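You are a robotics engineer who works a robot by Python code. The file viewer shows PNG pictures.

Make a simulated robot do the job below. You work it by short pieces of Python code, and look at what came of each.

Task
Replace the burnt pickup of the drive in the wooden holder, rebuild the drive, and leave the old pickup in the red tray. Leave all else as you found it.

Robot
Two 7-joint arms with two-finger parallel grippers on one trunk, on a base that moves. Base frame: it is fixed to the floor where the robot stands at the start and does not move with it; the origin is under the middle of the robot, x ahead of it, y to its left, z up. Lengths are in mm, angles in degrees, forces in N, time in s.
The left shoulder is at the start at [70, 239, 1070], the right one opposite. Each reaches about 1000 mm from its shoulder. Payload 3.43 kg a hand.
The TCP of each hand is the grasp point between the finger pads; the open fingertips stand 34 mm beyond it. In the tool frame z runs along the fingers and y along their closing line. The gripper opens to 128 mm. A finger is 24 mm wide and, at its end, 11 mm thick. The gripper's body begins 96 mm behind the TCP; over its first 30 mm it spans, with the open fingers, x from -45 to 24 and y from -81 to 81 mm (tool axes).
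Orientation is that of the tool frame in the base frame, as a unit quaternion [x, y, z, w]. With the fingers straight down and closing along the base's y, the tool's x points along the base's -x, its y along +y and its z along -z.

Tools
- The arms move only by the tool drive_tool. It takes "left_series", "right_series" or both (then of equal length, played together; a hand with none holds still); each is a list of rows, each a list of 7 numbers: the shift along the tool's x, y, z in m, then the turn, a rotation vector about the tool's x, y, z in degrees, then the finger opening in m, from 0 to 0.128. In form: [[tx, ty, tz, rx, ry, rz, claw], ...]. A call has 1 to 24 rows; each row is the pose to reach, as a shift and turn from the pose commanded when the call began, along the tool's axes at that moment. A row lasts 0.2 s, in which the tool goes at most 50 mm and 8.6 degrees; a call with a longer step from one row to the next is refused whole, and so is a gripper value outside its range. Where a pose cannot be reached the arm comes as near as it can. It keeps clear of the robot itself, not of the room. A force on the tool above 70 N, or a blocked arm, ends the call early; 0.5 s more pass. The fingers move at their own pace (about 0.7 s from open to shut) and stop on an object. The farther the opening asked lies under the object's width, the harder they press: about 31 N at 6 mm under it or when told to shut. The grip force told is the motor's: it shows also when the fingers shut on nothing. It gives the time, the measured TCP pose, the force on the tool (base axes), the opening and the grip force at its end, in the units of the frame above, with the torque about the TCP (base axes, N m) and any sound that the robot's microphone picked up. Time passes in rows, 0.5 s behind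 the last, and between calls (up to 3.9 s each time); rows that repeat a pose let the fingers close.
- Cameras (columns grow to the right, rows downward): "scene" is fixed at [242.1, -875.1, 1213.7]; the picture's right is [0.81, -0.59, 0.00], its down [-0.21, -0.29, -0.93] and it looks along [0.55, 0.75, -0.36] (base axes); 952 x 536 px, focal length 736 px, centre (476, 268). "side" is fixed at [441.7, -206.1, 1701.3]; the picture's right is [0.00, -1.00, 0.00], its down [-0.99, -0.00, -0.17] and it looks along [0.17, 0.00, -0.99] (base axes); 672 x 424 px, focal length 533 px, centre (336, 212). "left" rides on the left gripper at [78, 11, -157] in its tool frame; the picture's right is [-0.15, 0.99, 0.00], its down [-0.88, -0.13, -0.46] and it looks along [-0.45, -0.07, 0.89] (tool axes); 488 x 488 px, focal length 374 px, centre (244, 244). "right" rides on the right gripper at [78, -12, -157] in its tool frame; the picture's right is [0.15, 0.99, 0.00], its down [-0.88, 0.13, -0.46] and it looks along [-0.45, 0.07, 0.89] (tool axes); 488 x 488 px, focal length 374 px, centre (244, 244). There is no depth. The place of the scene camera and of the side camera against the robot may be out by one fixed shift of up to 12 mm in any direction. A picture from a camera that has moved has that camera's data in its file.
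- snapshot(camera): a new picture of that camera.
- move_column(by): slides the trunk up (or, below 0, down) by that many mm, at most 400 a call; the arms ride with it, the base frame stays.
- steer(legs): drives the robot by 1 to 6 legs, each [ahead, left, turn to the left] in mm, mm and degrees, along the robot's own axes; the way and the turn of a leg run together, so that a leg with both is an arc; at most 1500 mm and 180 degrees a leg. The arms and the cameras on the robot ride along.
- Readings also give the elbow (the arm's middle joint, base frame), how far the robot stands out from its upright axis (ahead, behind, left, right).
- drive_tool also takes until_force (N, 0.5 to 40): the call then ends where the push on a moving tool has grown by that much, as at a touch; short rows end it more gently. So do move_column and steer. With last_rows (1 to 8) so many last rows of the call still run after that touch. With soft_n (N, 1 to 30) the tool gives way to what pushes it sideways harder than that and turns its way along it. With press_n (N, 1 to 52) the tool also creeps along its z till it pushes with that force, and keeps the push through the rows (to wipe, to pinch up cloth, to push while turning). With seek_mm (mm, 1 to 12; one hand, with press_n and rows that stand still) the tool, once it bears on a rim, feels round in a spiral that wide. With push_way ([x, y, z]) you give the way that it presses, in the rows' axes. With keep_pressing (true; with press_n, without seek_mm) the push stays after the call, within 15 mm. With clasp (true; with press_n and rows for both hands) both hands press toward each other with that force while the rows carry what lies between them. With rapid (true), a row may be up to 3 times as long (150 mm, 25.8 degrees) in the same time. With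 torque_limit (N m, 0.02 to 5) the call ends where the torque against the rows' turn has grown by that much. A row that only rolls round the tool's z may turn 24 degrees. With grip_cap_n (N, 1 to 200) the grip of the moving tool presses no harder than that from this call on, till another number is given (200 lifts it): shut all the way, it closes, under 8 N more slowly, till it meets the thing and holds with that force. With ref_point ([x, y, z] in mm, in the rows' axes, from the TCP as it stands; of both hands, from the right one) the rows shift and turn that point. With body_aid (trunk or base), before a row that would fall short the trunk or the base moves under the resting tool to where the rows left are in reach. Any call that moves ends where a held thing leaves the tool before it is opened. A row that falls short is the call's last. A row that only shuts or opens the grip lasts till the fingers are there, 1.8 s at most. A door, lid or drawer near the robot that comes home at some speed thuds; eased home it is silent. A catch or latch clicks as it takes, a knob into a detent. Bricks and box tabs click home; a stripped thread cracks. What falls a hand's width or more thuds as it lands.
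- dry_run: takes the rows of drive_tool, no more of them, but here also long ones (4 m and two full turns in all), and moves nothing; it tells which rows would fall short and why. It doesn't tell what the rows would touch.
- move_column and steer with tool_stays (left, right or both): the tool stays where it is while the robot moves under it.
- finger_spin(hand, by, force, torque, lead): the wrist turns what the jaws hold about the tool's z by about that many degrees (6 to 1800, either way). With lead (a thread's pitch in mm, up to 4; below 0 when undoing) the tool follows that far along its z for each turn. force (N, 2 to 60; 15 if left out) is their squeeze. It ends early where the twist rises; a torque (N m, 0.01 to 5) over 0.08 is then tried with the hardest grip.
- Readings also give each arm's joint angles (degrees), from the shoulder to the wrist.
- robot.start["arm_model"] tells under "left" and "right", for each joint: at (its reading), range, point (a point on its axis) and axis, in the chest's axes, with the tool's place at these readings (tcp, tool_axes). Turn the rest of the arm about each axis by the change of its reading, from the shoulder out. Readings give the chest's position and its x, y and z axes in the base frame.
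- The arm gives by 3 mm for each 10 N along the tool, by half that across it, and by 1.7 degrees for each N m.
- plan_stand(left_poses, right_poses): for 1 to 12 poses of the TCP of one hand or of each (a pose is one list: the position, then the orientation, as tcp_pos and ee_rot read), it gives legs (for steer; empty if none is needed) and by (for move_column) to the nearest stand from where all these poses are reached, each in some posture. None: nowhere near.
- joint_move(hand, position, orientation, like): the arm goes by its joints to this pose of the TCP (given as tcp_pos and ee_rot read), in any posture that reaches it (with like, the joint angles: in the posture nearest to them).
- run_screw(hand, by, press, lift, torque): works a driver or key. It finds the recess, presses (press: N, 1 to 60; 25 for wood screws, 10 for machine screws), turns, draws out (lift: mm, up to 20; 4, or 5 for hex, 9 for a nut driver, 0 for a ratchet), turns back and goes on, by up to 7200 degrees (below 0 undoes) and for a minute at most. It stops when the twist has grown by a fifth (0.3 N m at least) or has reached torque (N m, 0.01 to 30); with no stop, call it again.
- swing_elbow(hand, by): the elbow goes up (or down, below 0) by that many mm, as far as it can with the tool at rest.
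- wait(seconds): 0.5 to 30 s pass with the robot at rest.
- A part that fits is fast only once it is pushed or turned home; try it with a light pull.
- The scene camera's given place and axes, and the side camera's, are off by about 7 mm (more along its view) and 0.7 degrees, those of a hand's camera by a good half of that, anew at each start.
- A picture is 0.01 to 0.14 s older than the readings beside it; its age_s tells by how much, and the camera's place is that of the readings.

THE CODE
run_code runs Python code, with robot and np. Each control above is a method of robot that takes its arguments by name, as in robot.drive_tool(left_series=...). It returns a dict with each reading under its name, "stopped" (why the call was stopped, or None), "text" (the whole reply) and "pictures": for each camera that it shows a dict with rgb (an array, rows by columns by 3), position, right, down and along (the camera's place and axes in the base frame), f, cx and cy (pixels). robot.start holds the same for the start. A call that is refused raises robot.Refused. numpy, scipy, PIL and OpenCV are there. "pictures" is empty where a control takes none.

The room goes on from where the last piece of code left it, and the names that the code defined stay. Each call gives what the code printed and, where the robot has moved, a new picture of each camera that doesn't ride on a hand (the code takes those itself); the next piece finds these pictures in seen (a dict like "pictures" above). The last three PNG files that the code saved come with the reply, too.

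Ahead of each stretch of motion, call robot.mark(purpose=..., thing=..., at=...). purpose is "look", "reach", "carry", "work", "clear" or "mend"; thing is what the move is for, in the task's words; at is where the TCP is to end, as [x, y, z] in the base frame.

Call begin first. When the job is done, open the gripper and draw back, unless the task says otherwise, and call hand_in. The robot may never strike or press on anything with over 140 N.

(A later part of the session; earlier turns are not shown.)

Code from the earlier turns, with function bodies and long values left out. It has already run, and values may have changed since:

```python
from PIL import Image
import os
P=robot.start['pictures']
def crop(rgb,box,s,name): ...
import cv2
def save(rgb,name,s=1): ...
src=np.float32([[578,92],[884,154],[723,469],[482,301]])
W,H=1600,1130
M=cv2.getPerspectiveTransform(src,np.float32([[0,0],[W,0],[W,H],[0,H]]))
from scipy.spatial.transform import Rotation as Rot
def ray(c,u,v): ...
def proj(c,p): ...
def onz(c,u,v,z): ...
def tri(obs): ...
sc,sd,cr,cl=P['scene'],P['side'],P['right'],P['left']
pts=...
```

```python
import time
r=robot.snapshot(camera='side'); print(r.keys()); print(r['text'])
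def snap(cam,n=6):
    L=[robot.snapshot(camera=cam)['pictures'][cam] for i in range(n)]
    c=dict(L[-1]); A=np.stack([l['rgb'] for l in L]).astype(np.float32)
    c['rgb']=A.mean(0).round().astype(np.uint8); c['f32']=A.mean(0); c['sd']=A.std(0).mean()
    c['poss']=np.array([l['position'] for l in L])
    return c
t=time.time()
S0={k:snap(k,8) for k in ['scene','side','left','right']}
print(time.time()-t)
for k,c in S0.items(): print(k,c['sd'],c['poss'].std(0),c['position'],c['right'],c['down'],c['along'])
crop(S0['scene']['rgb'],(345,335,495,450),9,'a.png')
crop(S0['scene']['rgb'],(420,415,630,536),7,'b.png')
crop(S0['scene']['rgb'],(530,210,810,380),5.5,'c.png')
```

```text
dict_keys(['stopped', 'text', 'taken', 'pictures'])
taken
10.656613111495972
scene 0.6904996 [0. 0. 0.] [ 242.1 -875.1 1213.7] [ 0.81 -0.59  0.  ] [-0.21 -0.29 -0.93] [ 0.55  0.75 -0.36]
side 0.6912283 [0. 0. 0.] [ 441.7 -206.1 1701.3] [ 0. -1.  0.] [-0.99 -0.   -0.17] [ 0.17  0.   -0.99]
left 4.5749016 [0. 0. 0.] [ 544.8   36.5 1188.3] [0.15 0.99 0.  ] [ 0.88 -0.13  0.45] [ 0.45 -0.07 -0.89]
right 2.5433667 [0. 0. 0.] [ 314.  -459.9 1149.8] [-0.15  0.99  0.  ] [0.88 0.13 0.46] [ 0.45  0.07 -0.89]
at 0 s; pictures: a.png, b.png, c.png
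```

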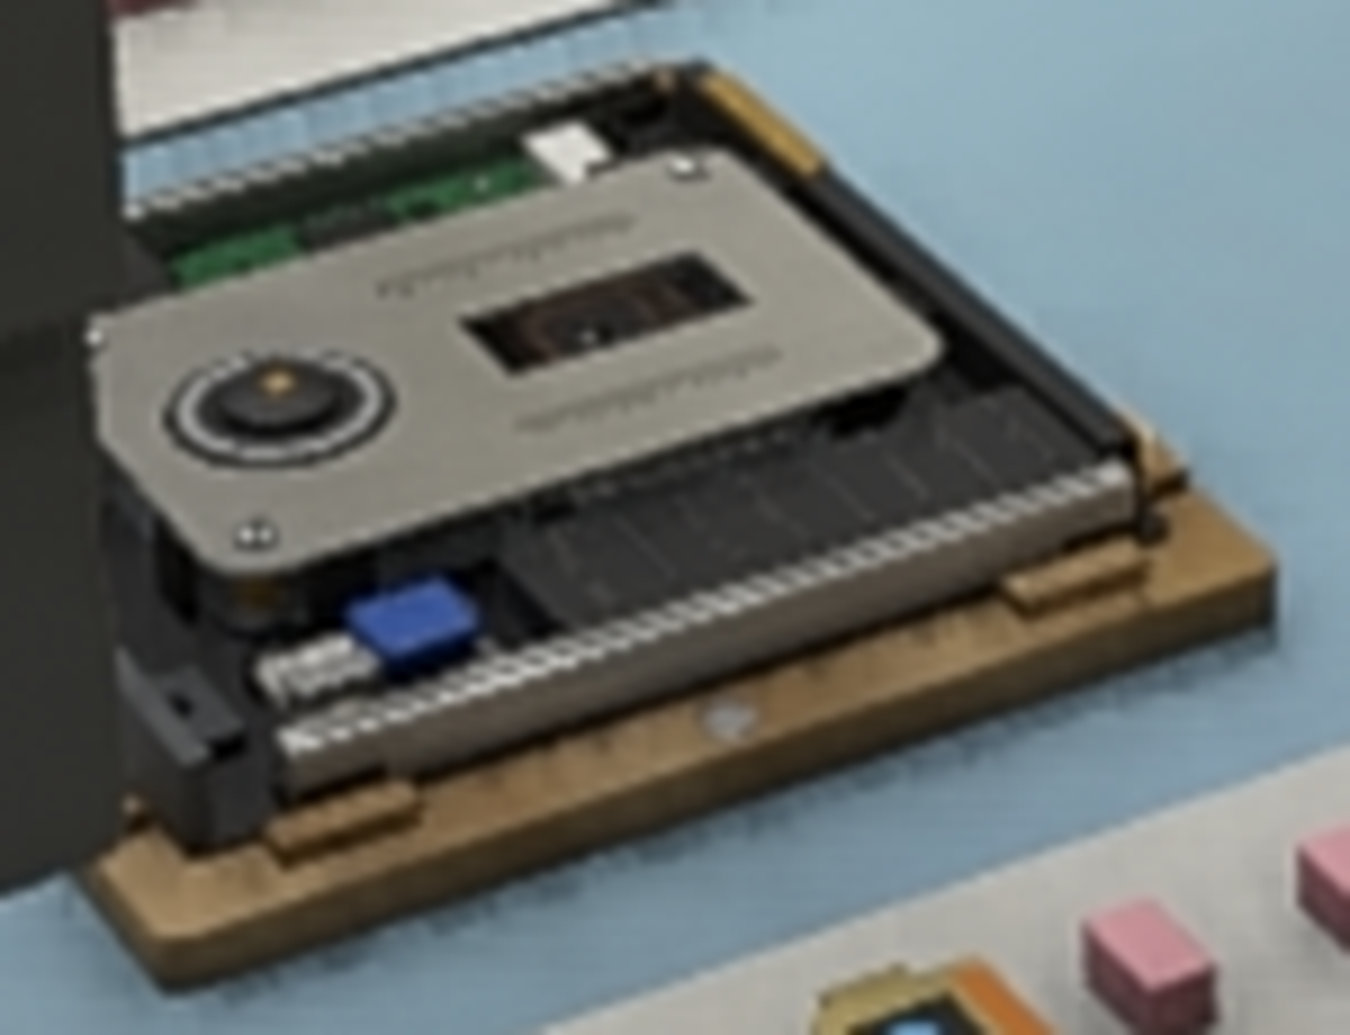

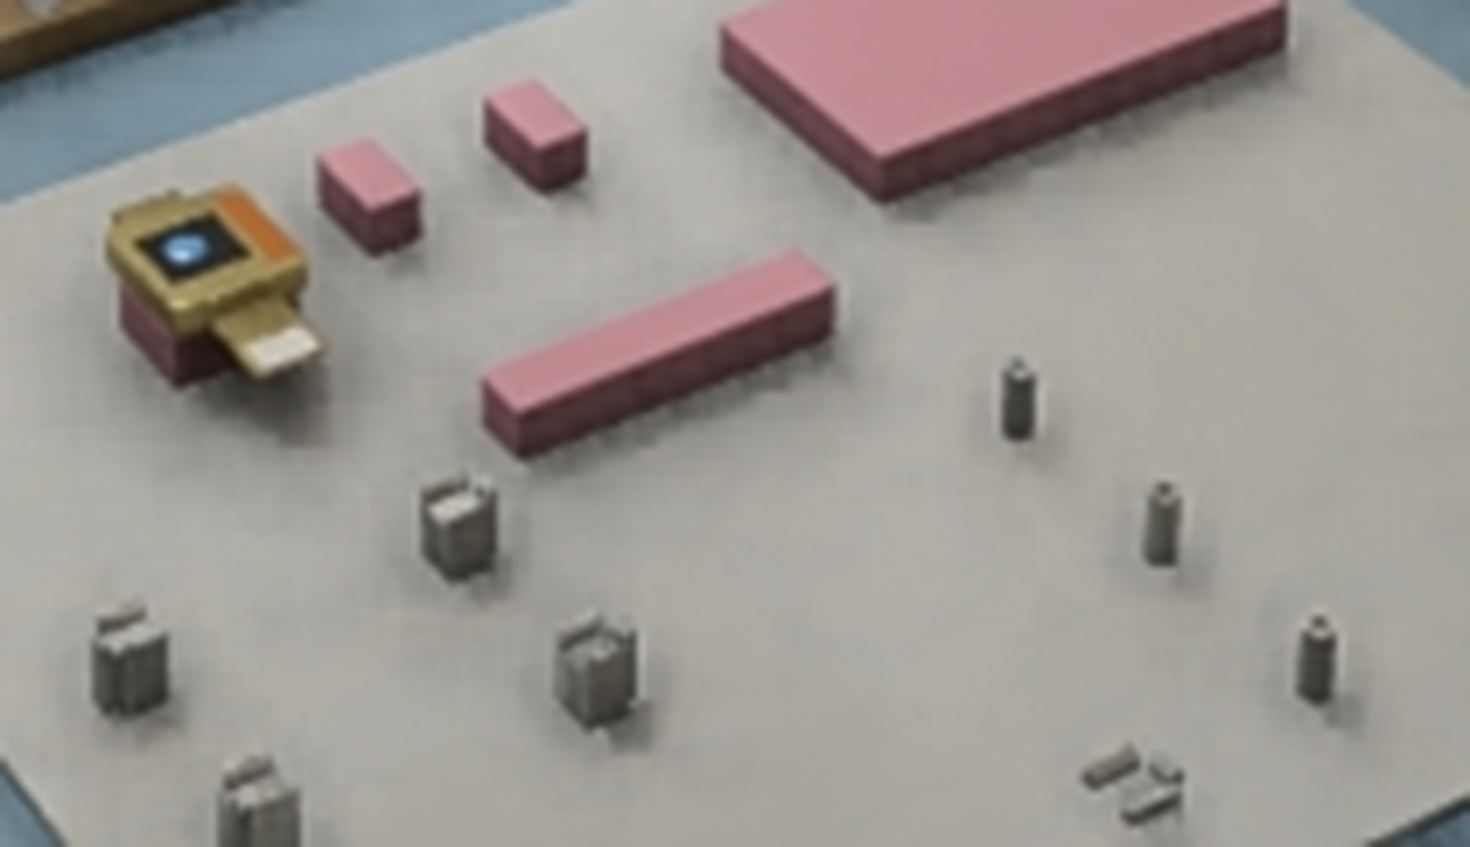

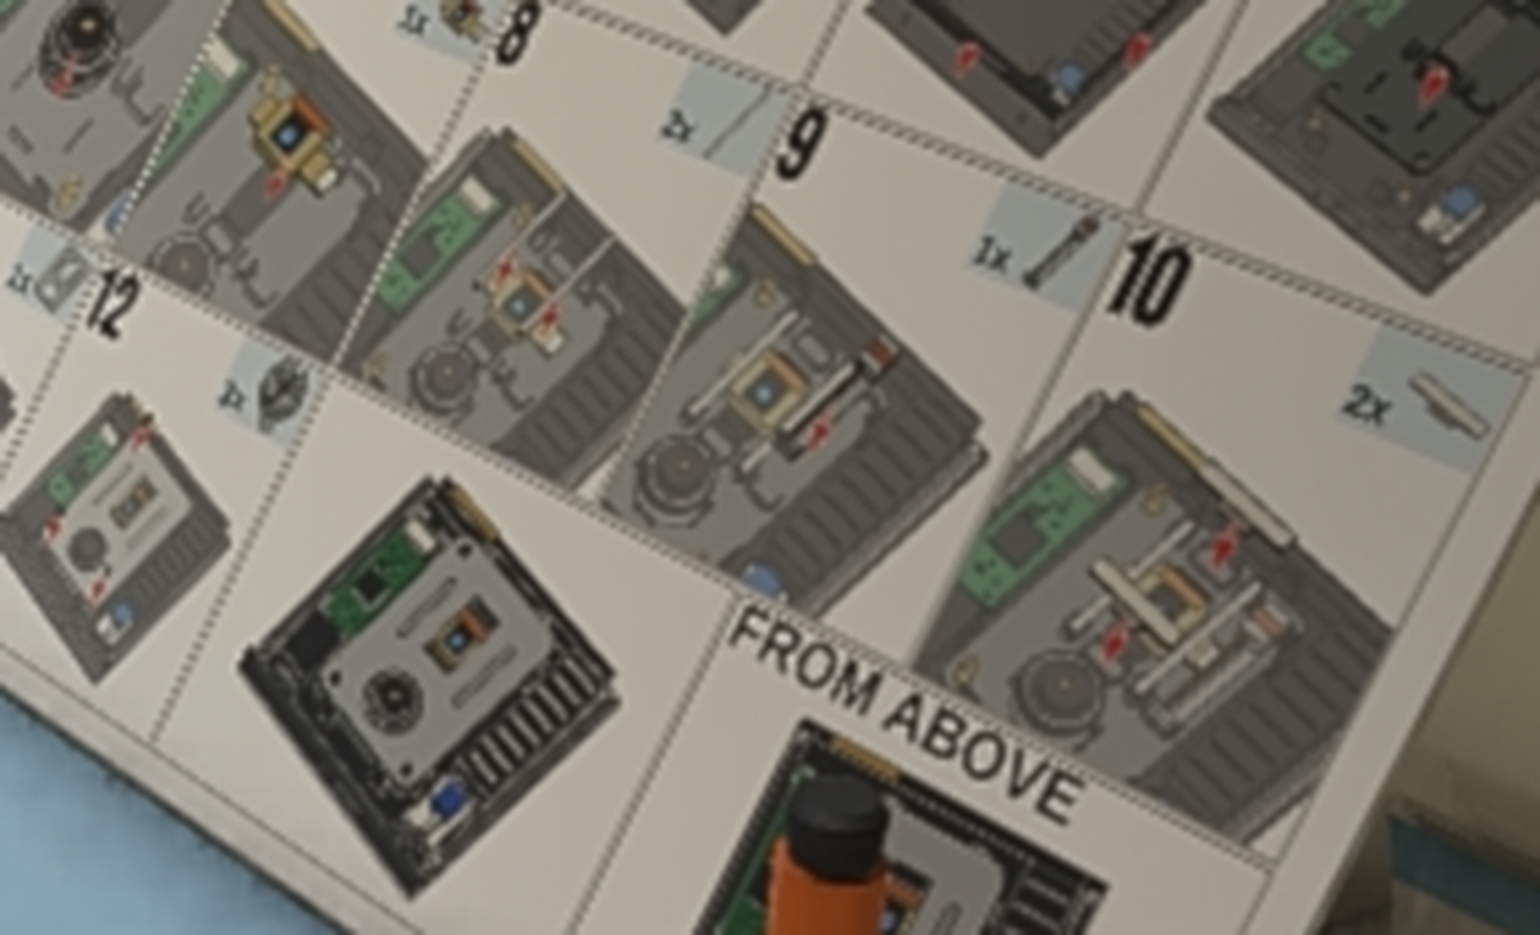

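```python
from PIL import ImageDraw
def zoom(c,box,s,name=None,marks=None,gamma=1.0,step=10):
    rgb=c['f32'] if isinstance(c,dict) and 'f32' in c else (c['rgb'] if isinstance(c,dict) else c)
    a=(np.clip(rgb/255.,0,1)**gamma*255).astype(np.uint8)
    box=[int(round(b)) for b in box]
    im=Image.fromarray(a).crop(box); im=im.resize((int(im.width*s),int(im.height*s)),Image.BICUBIC)
    d=ImageDraw.Draw(im)
    for u in range((box[0]//step+1)*step,box[2],step):
        x=(u-box[0])*s; d.line([x,0,x,8],fill=(255,0,255)); d.text((x+2,8),str(u),fill=(255,0,255))
    for v in range((box[1]//step+1)*step,box[3],step):
        y=(v-box[1])*s; d.line([0,y,8,y],fill=(255,0,255)); d.text((10,y-5),str(v),fill=(255,0,255))
    if marks is not None:
        for m in marks:
            x=(m[0]-box[0])*s;y=(m[1]-box[1])*s
            d.line([x-5,y,x+5,y],fill=(255,0,0));d.line([x,y-5,x,y+5],fill=(255,0,0))
    if name: im.save(name)
    return im
def hcat(ims,name):
    W=sum(i.width for i in ims);H=max(i.height for i in ims)
    o=Image.new('RGB',(W,H));x=0
    for i in ims:o.paste(i,(x,0));x+=i.width
    o.save(name)
ST=dict(robot.start)
def pose(h,st=None):
    st=st or ST
    return np.array(st[h+'_tcp_pos']),Rot.from_quat(st[h+'_ee_rot'])
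for h,nm in (('right','a.png'),('left','b.png')):
    p,R=pose(h); c=S0[h]
    m=[proj(c,p+R.apply([x,y,z])) for x in (-12,12) for y in (-75,-64,64,75) for z in (34,0)]
    print(h,R.inv().apply(c['position']-p),R.inv().apply(c['right']),np.round(m,1))
    if h=='right': hcat([zoom(c,(50,150,150,260),7,marks=m,gamma=.7),zoom(c,(340,185,440,295),7,marks=m,gamma=.7)],nm)
    else: hcat([zoom(c,(50,185,150,295),7,marks=m,gamma=.7),zoom(c,(340,150,440,260),7,marks=m,gamma=.7)],nm)
def Rdown(yaw): return Rot.from_euler('z',yaw,degrees=True)*Rot.from_quat([0,1,0,0])
def row(p0,R0,p,R,w):
    return list(R0.inv().apply(np.array(p)-p0)/1000)+list((R0.inv()*R).as_rotvec(degrees=True))+[w/1000]
p0,R0=pose('right')
for tgt,yaw in [((668,-554,905),0),((528,-291,930),0),((528,-291,930),90),((528,-291,930),-90),((590,-270,860),85),((590,-270,860),-95),((830,-50,880),0)]:
    r=robot.dry_run(right_series=[row(p0,R0,tgt,Rdown(yaw),60)]); print(tgt,yaw,r['text'])
```

```text
right [  76.87  -12.84 -158.03] [0.15 0.99 0.  ] [[109.3 212.8]
 [ 86.2 240.1]
 [129.4 215.5]
 [109.7 243.2]
 [352.7 245.9]
 [370.4 277.3]
 [371.1 248.4]
 [391.7 280.1]
 [108.7 170.8]
 [ 83.9 192.2]
 [129.8 173.8]
 [109.  195.7]
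 [364.9 207.6]
 [385.8 234.3]
 [384.2 210.4]
 [408.3 237.4]]
left [  77.92   12.13 -157.6 ] [-0.15  0.99  0.  ] [[119.  249.2]
 [ 98.6 281.1]
 [137.3 246.7]
 [119.9 278.3]
 [360.8 216.8]
 [380.6 244.9]
 [380.9 214.2]
 [404.2 241.9]
 [106.  211.2]
 [ 82.2 238.5]
 [125.3 208.5]
 [104.7 235.4]
 [360.5 175.2]
 [381.6 197.6]
 [381.7 172.2]
 [406.7 194.1]]
(668, -554, 905) 0 every row is in reach
(528, -291, 930) 0 every row is in reach
(528, -291, 930) 90 right hand would fall short: row 1 (row 1: joint 6, 7 at its end (1 is at the shoulder); short by 87.0 mm and 37.0 degrees; another posture of the arm reaches the last pose; with body_aid the robot looks for a place from which the rows are in reach)
(528, -291, 930) -90 every row is in reach
(590, -270, 860) 85 right hand would fall short: row 1 (row 1: joint 6, 7 at its end (1 is at the shoulder); short by 119.0 mm and 35.0 degrees; another posture of the arm reaches the last pose; with body_aid the robot looks for a place from which the rows are in reach)
(590, -270, 860) -95 every row is in reach
(830, -50, 880) 0 right hand would fall short: row 1 (row 1: the arm is stretched; short by 17.0 mm and 0.0 degrees; no clear posture reaches the last pose from here; it does with the base 100.0 mm ahead and 0.0 to the left; it does with the tool turned by [21.0, -21.0, 0.0] degrees about the base axes; with body_aid the robot looks for a place from which the rows are in reach)
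at 0 s; pictures: scene, side, a.png, b.png
```

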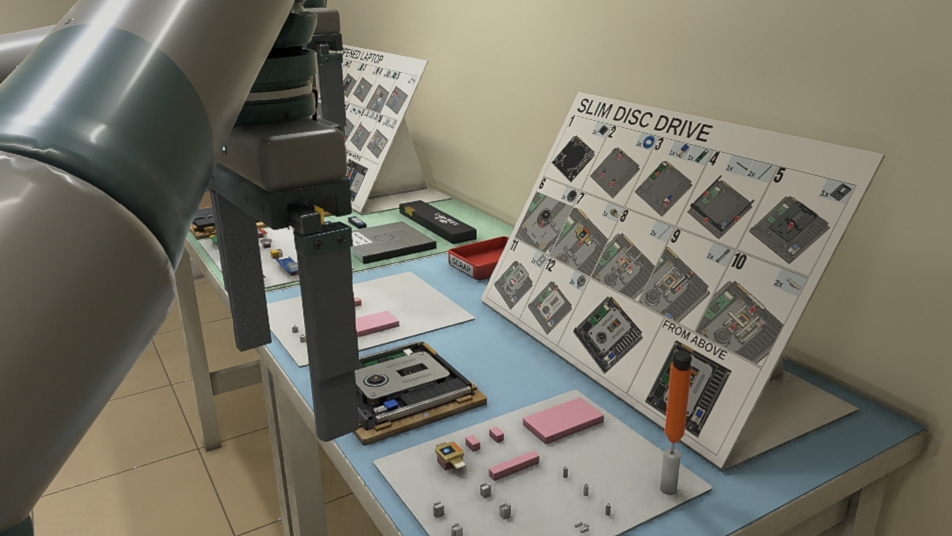

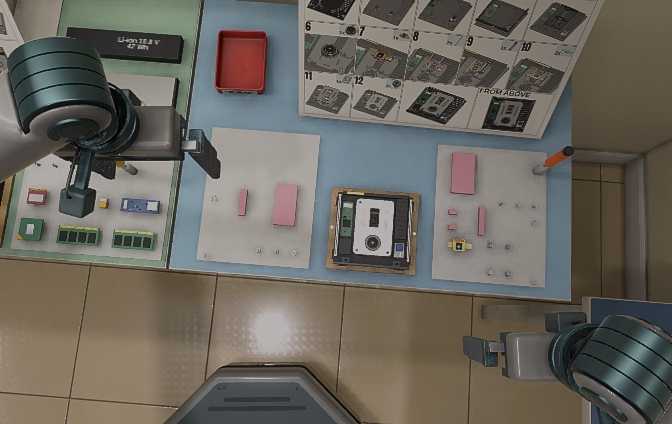

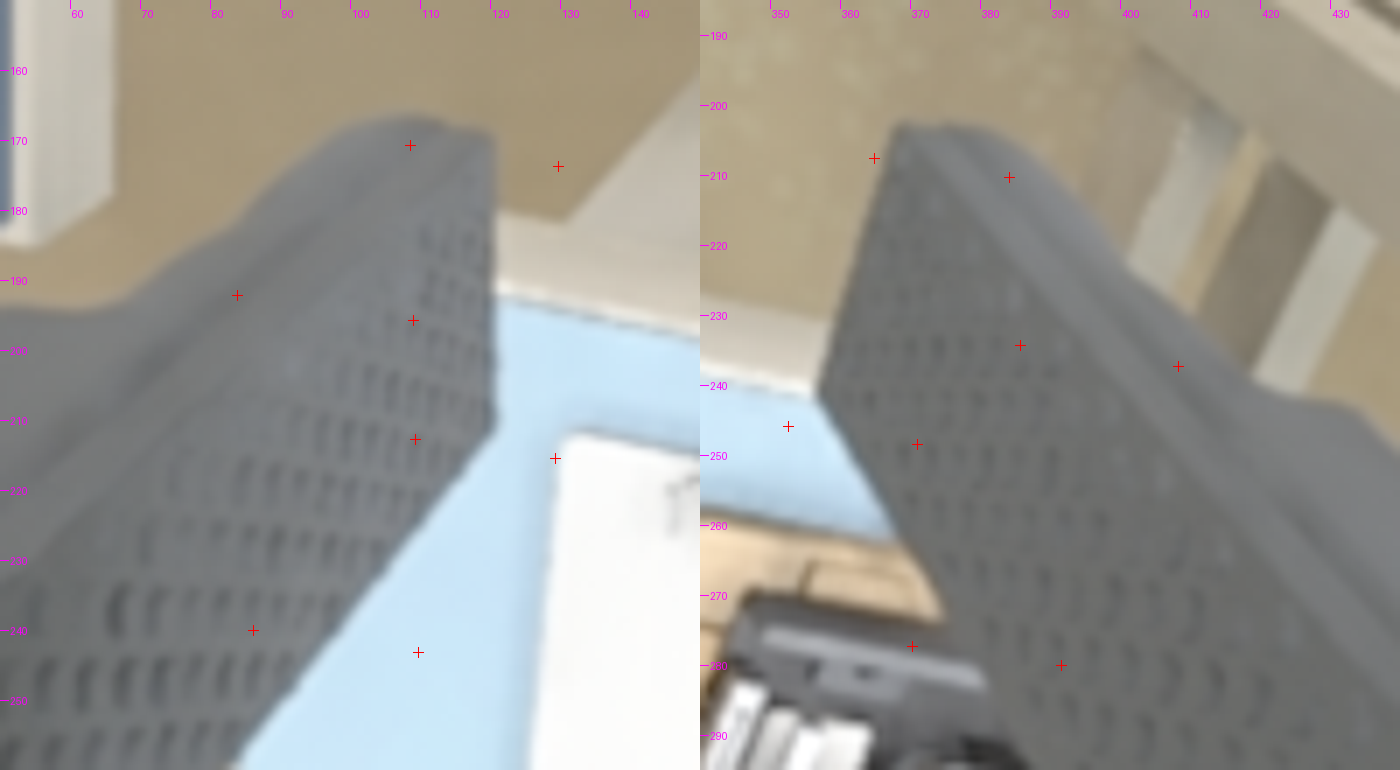

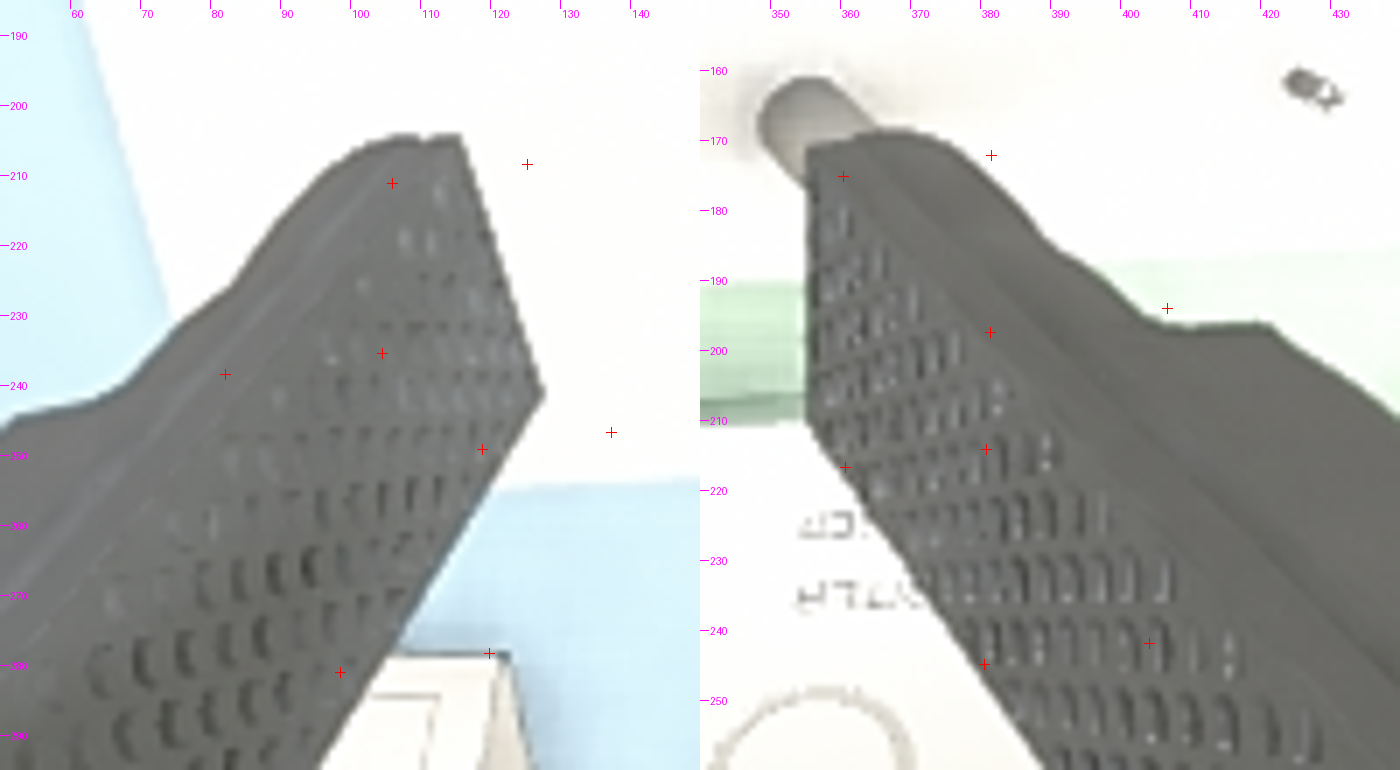

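```python
from scipy.spatial.transform import Slerp
LOG=[]   # (hand, reading pose, camera pose)
V={}
def upd(r):
    for k,v in r.items():
        if k not in('pictures','text'): ST[k]=v
    return r
def camR(c): 
    M=np.array([c['right'],c['down'],c['along']]).T
    return Rot.from_matrix(M)
def view(name,h='right',n=5):
    c=snap(h,n); c['p'],c['R']=pose(h); c['w']=ST[h+'_grip_width']; c['hand']=h; V[name]=c
    return c
def show(r,h='right'):
    p,R=pose(h); e=(R*Rdown(0).inv()).as_euler('xyz',degrees=True)
    print('t',r.get('clock'),'pos',p,'rpy',e,'F',r.get(h+'_ft_force'),'T',r.get(h+'_torque'),'w',r.get(h+'_grip_width'),'gf',r.get(h+'_grip_force'),'stopped',r.get('stopped'))
    known=('clock','left_','right_','trunk','robot x','stands','chest')
    ex=[l for l in r['text'].split('\n') if not l.startswith(known)]
    if ex: print('   ',ex)
def path_rows(p0,R0,w0,wps,vmax=40,rmax=7.5,ease=True,nmin=2,hold=0):
    # wps: list of (pos,R,w); corner-rounded, eased
    Ps=[np.array(p0,float)]+[np.array(w[0],float) for w in wps]
    Rs=[R0]+[w[1] for w in wps]; Ws=[w0]+[w[2] for w in wps]
    seg=[]
    for i in range(len(wps)):
        v=wps[i][3] if len(wps[i])>3 else vmax
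        seg.append(max(np.linalg.norm(Ps[i+1]-Ps[i])/v,np.degrees((Rs[i].inv()*Rs[i+1]).magnitude())/rmax,1e-3))
    T=np.r_[0,np.cumsum(seg)]; L=T[-1]
    n=max(nmin,int(np.ceil(L+(1.5 if ease else 0))))
    wt=np.ones(n)
    if ease and n>=4: wt[0]=.55; wt[-1]=.3; wt[-2]=.7
    elif ease and n>=2: wt[-1]=.5
    s=np.minimum(np.cumsum(wt)/wt.sum()*L,L)
    sl=Slerp(T,Rot.concatenate(Rs)); Pa=np.array(Ps)
    rows=[]
    for t in s:
        p=[np.interp(t,T,Pa[:,k]) for k in range(3)]
        rows.append(row(Ps[0],R0,p,sl(t),float(np.clip(np.interp(t,T,Ws),0,128))))
    return rows+[rows[-1]]*hold
WC={'right':128,'left':128}
def cur(h): return pose(h)
def move(h,wps,vmax=40,hold=0,quiet=False,ease=True,**kw):
    p0,R0=cur(h)
    rows=path_rows(p0,R0,WC[h],wps,vmax=vmax,hold=hold,ease=ease)
    assert len(rows)<=24,len(rows)
    r=upd(robot.drive_tool(**{h+'_series':rows},**kw)); WC[h]=wps[-1][2]
    if not quiet: show(r,h)
    return r
for h in('right','left'):
    c=S0[h]; c['p'],c['R']=pose(h); c['w']=ST[h+'_grip_width']; c['hand']=h; V[h[0]+'0']=c
robot.mark(purpose='reach',thing='screwdriver',at=[668,-554,905])
r=move('right',[((530,-470,935),Rdown(-2),128)])
print(r['text']); print(r['pictures'].keys())
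c=view('r1'); save(c['rgb'],'a.png',2.5)
print(c['R'].inv().apply(c['position']-c['p']))
```

```text
t 2.5 pos [ 531.  -471.8  936.3] rpy [-0.23  0.11 -1.72] F [0.6, -0.1, 0.9] T [0.01, -0.01, 0.01] w 127.9 gf 0.1 stopped None
    ["right joints allow a turn about the tool's z of: [310.0, -30.0]"]
clock: 2.5
left_tcp_pos: [622.4, 24.9, 1030.7]
left_ee_rot: [0.0, 1.0, 0.002, -0.001]
left_ft_force: [0.5, -0.5, 0.4]
left_torque: [0.0, 0.0, 0.02]
left_grip_width: 127.8
left_grip_force: 0.2
left_joint angles: [95.6, 12.7, -66.3, 82.5, 92.3, -115.3, 71.5]
left_elbow: [487.2, 305.5, 1121.5]
right_tcp_pos: [531.0, -471.8, 936.3]
right_ee_rot: [0.015, 1.0, -0.002, -0.001]
right_ft_force: [0.6, -0.1, 0.9]
right_torque: [0.01, -0.01, 0.01]
right_grip_width: 127.9
right_grip_force: 0.1
right_joint angles: [84.5, 69.2, -65.9, 105.2, -87.1, 108.9, -142.3]
right_elbow: [250.9, -627.7, 1063.1]
right joints allow a turn about the tool's z of: [310.0, -30.0]
trunk travel left (down, up): [-550.0, 390.0]
robot x, y, heading: [2.1, -0.4, -0.2]
stands out: [674.0, 299.0, 384.0, 710.0]
chest position: [2.9, -2.2, 1070.5]
chest axes: [[1.0, 0.0, -0.0041], [0.0, 1.0, 0.0017], [0.0041, -0.0017, 1.0]]
dict_keys([])
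[  77.34  -10.75 -157.31]
at 3 s; pictures: scene, side, a.png
```

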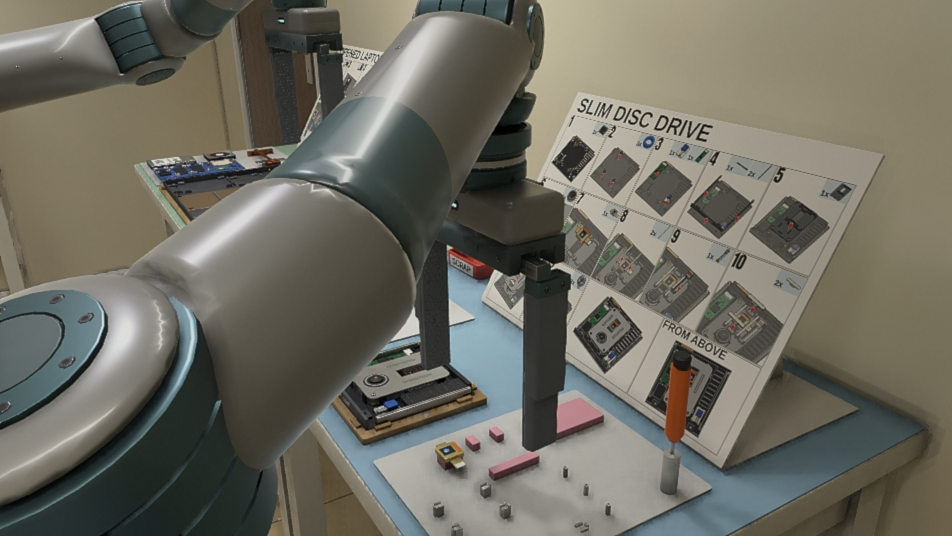

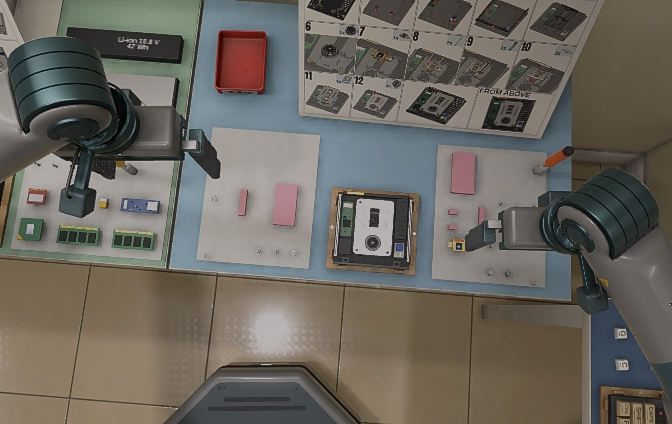

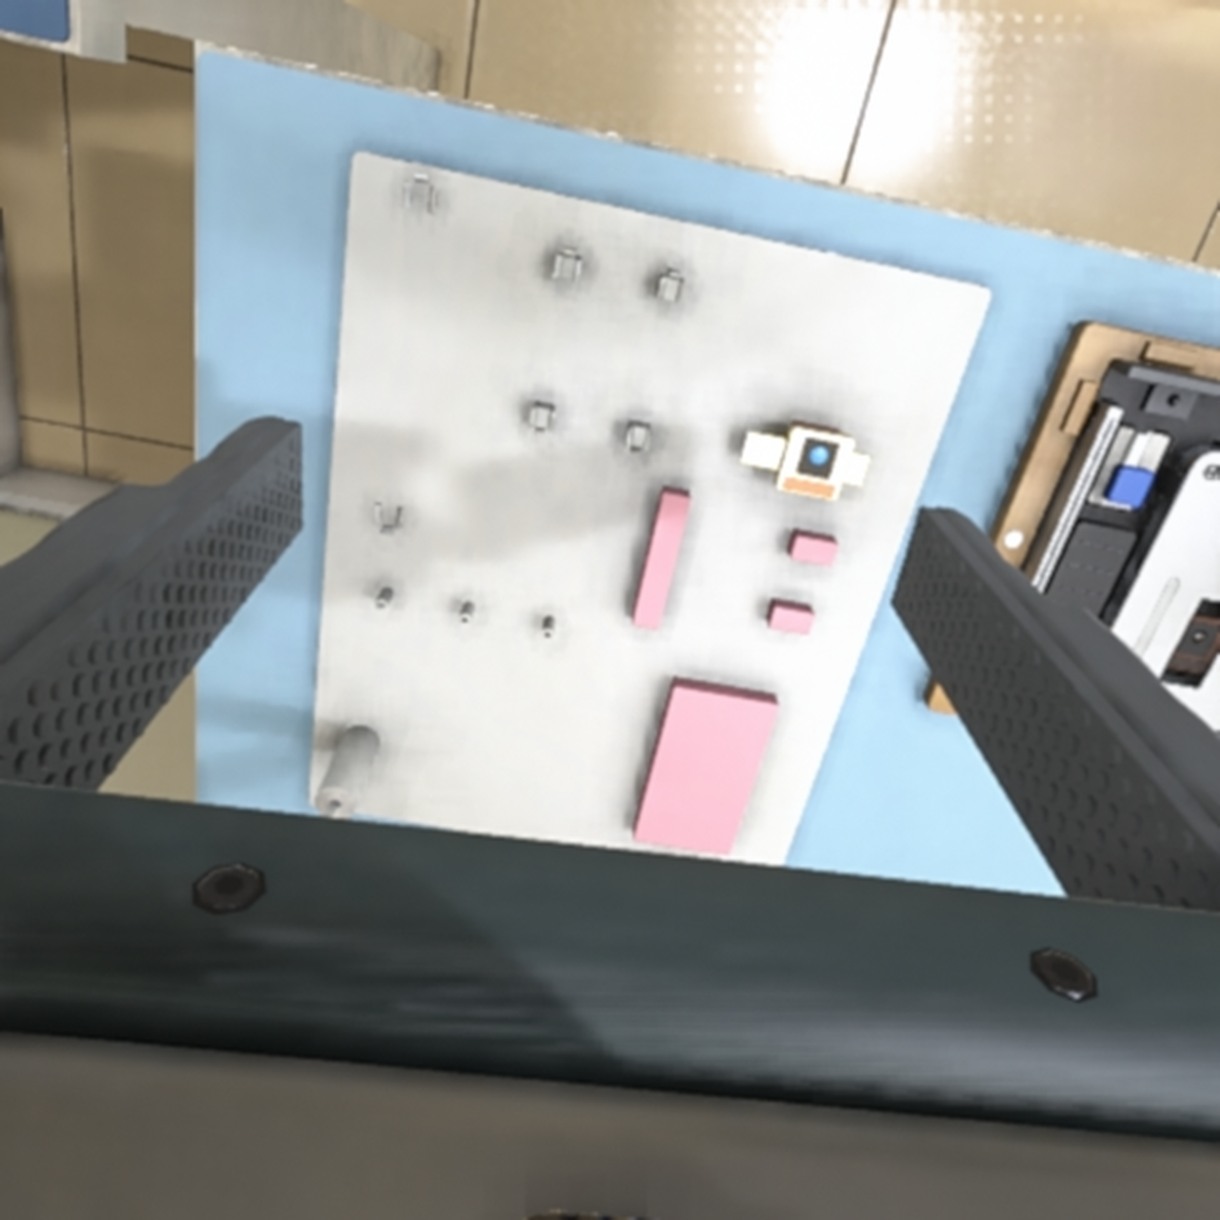

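```python
p0,R0=pose('right')
r=robot.dry_run(right_series=[row(p0,R0,(668,-554,905),Rdown(0),60)]); print(r)
c2=snap('right',2); print(c2['position'],V['r1']['position'],V['r1']['poss'])
np.set_printoptions(precision=4,suppress=True,linewidth=160)
for k in('r0','r1'):
    c=V[k]; print((c['R'].inv()*camR(c)).as_matrix(),(c['R'].inv()*camR(c)).as_euler('xyz',degrees=True))
np.set_printoptions(precision=2,suppress=True,linewidth=160)
print([m for m in dir(robot) if not m.startswith('_')])
```

```text
{'stopped': None, 'text': 'every row is in reach', 'every row is in reach': '', 'pictures': {}}
[ 453.7 -479.6 1093.8] [ 453.7 -479.6 1093.8] [[ 453.7 -479.6 1093.8]
 [ 453.7 -479.6 1093.8]
 [ 453.7 -479.6 1093.8]
 [ 453.7 -479.6 1093.8]
 [ 453.7 -479.6 1093.8]]
[[ 0.1484 -0.8807 -0.4498]
 [ 0.9889  0.1324  0.0671]
 [ 0.0005 -0.4548  0.8906]] [-27.0505  -0.0273  81.463 ]
[[ 0.1483 -0.8796 -0.452 ]
 [ 0.9889  0.1312  0.0691]
 [-0.0014 -0.4572  0.8894]] [-27.2079   0.0829  81.4715]
['Refused', 'start']
at 3 s; pictures: scene, side
```

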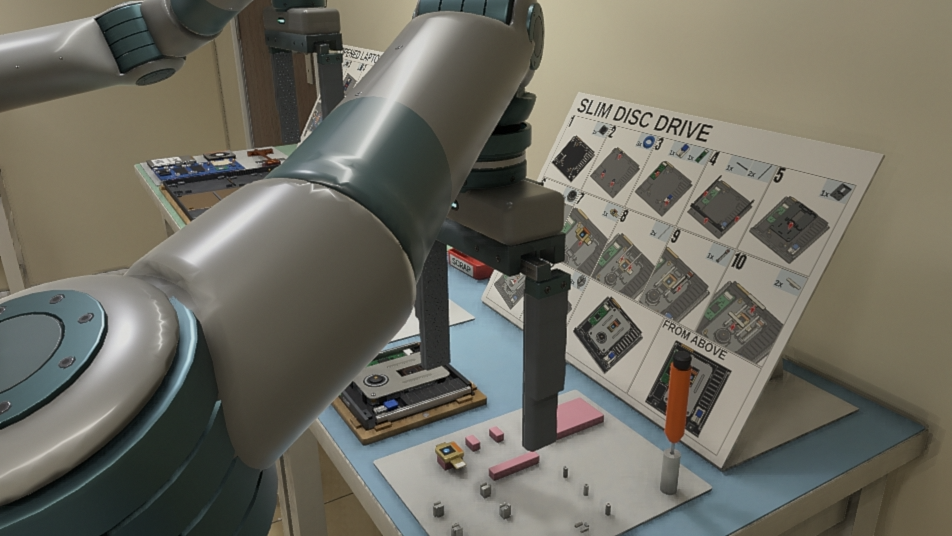

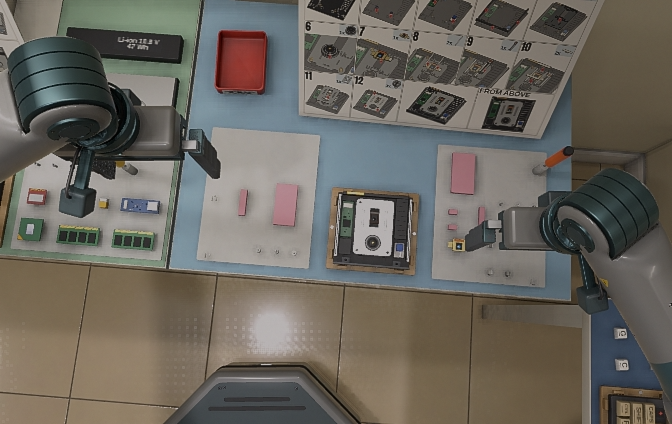

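```python
r=move('right',[((632,-548,925),Rdown(-4.5),64)])
c=view('r2'); save(c['rgb'],'a.png',2.5)
print(c['position'],c['R'].inv().apply(c['position']-c['p']),(c['R'].inv()*camR(c)).as_euler('xyz',degrees=True))
```

```text
t 4.0 pos [ 633.4 -545.9  926.2] rpy [ 0.34  0.01 -4.59] F [0.0, -1.1, 0.0] T [0.01, 0.0, -0.03] w 64.1 gf 0.0 stopped None
    ["right joints allow a turn about the tool's z of: [330.0, -10.0]"]
[ 556.3 -551.7 1083.4] [  76.43  -11.   -157.25] [-26.98   0.    81.68]
at 4 s; pictures: scene, side, a.png
```

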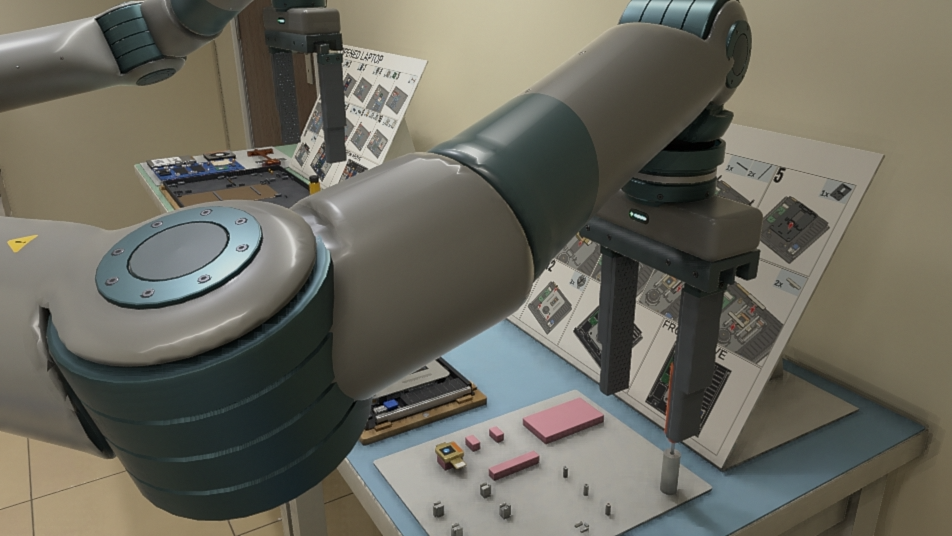

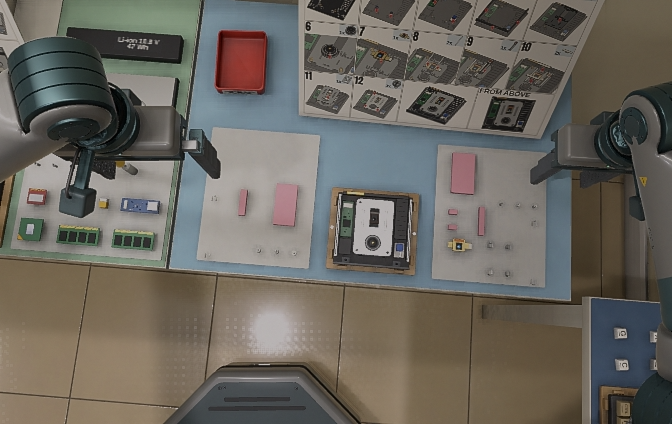

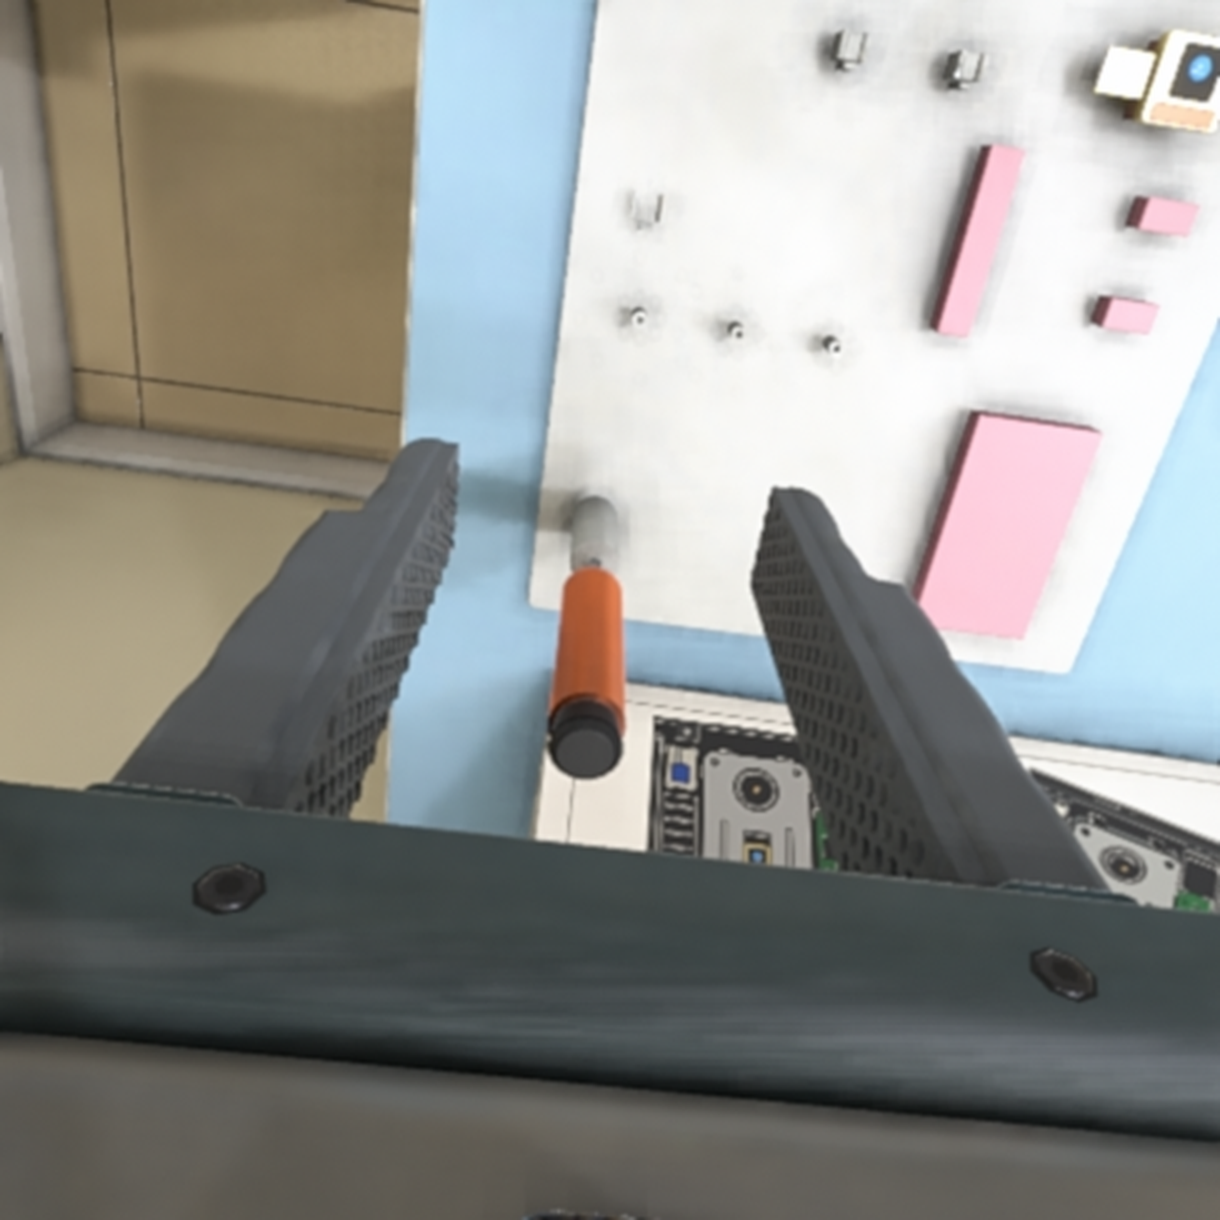

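```python
zoom(V['r1'],(245,160,355,350),8,'a.png',gamma=1.8)
zoom(V['r2'],(355,5,488,275),6,'b.png',gamma=1.8)
hcat([zoom(V['r2'],(205,170,325,320),8,gamma=1.2),zoom(V['r2'],(165,170,195,230),8,gamma=1.)],'c.png')
```

```text
at 4 s; pictures: a.png, b.png, c.png
```

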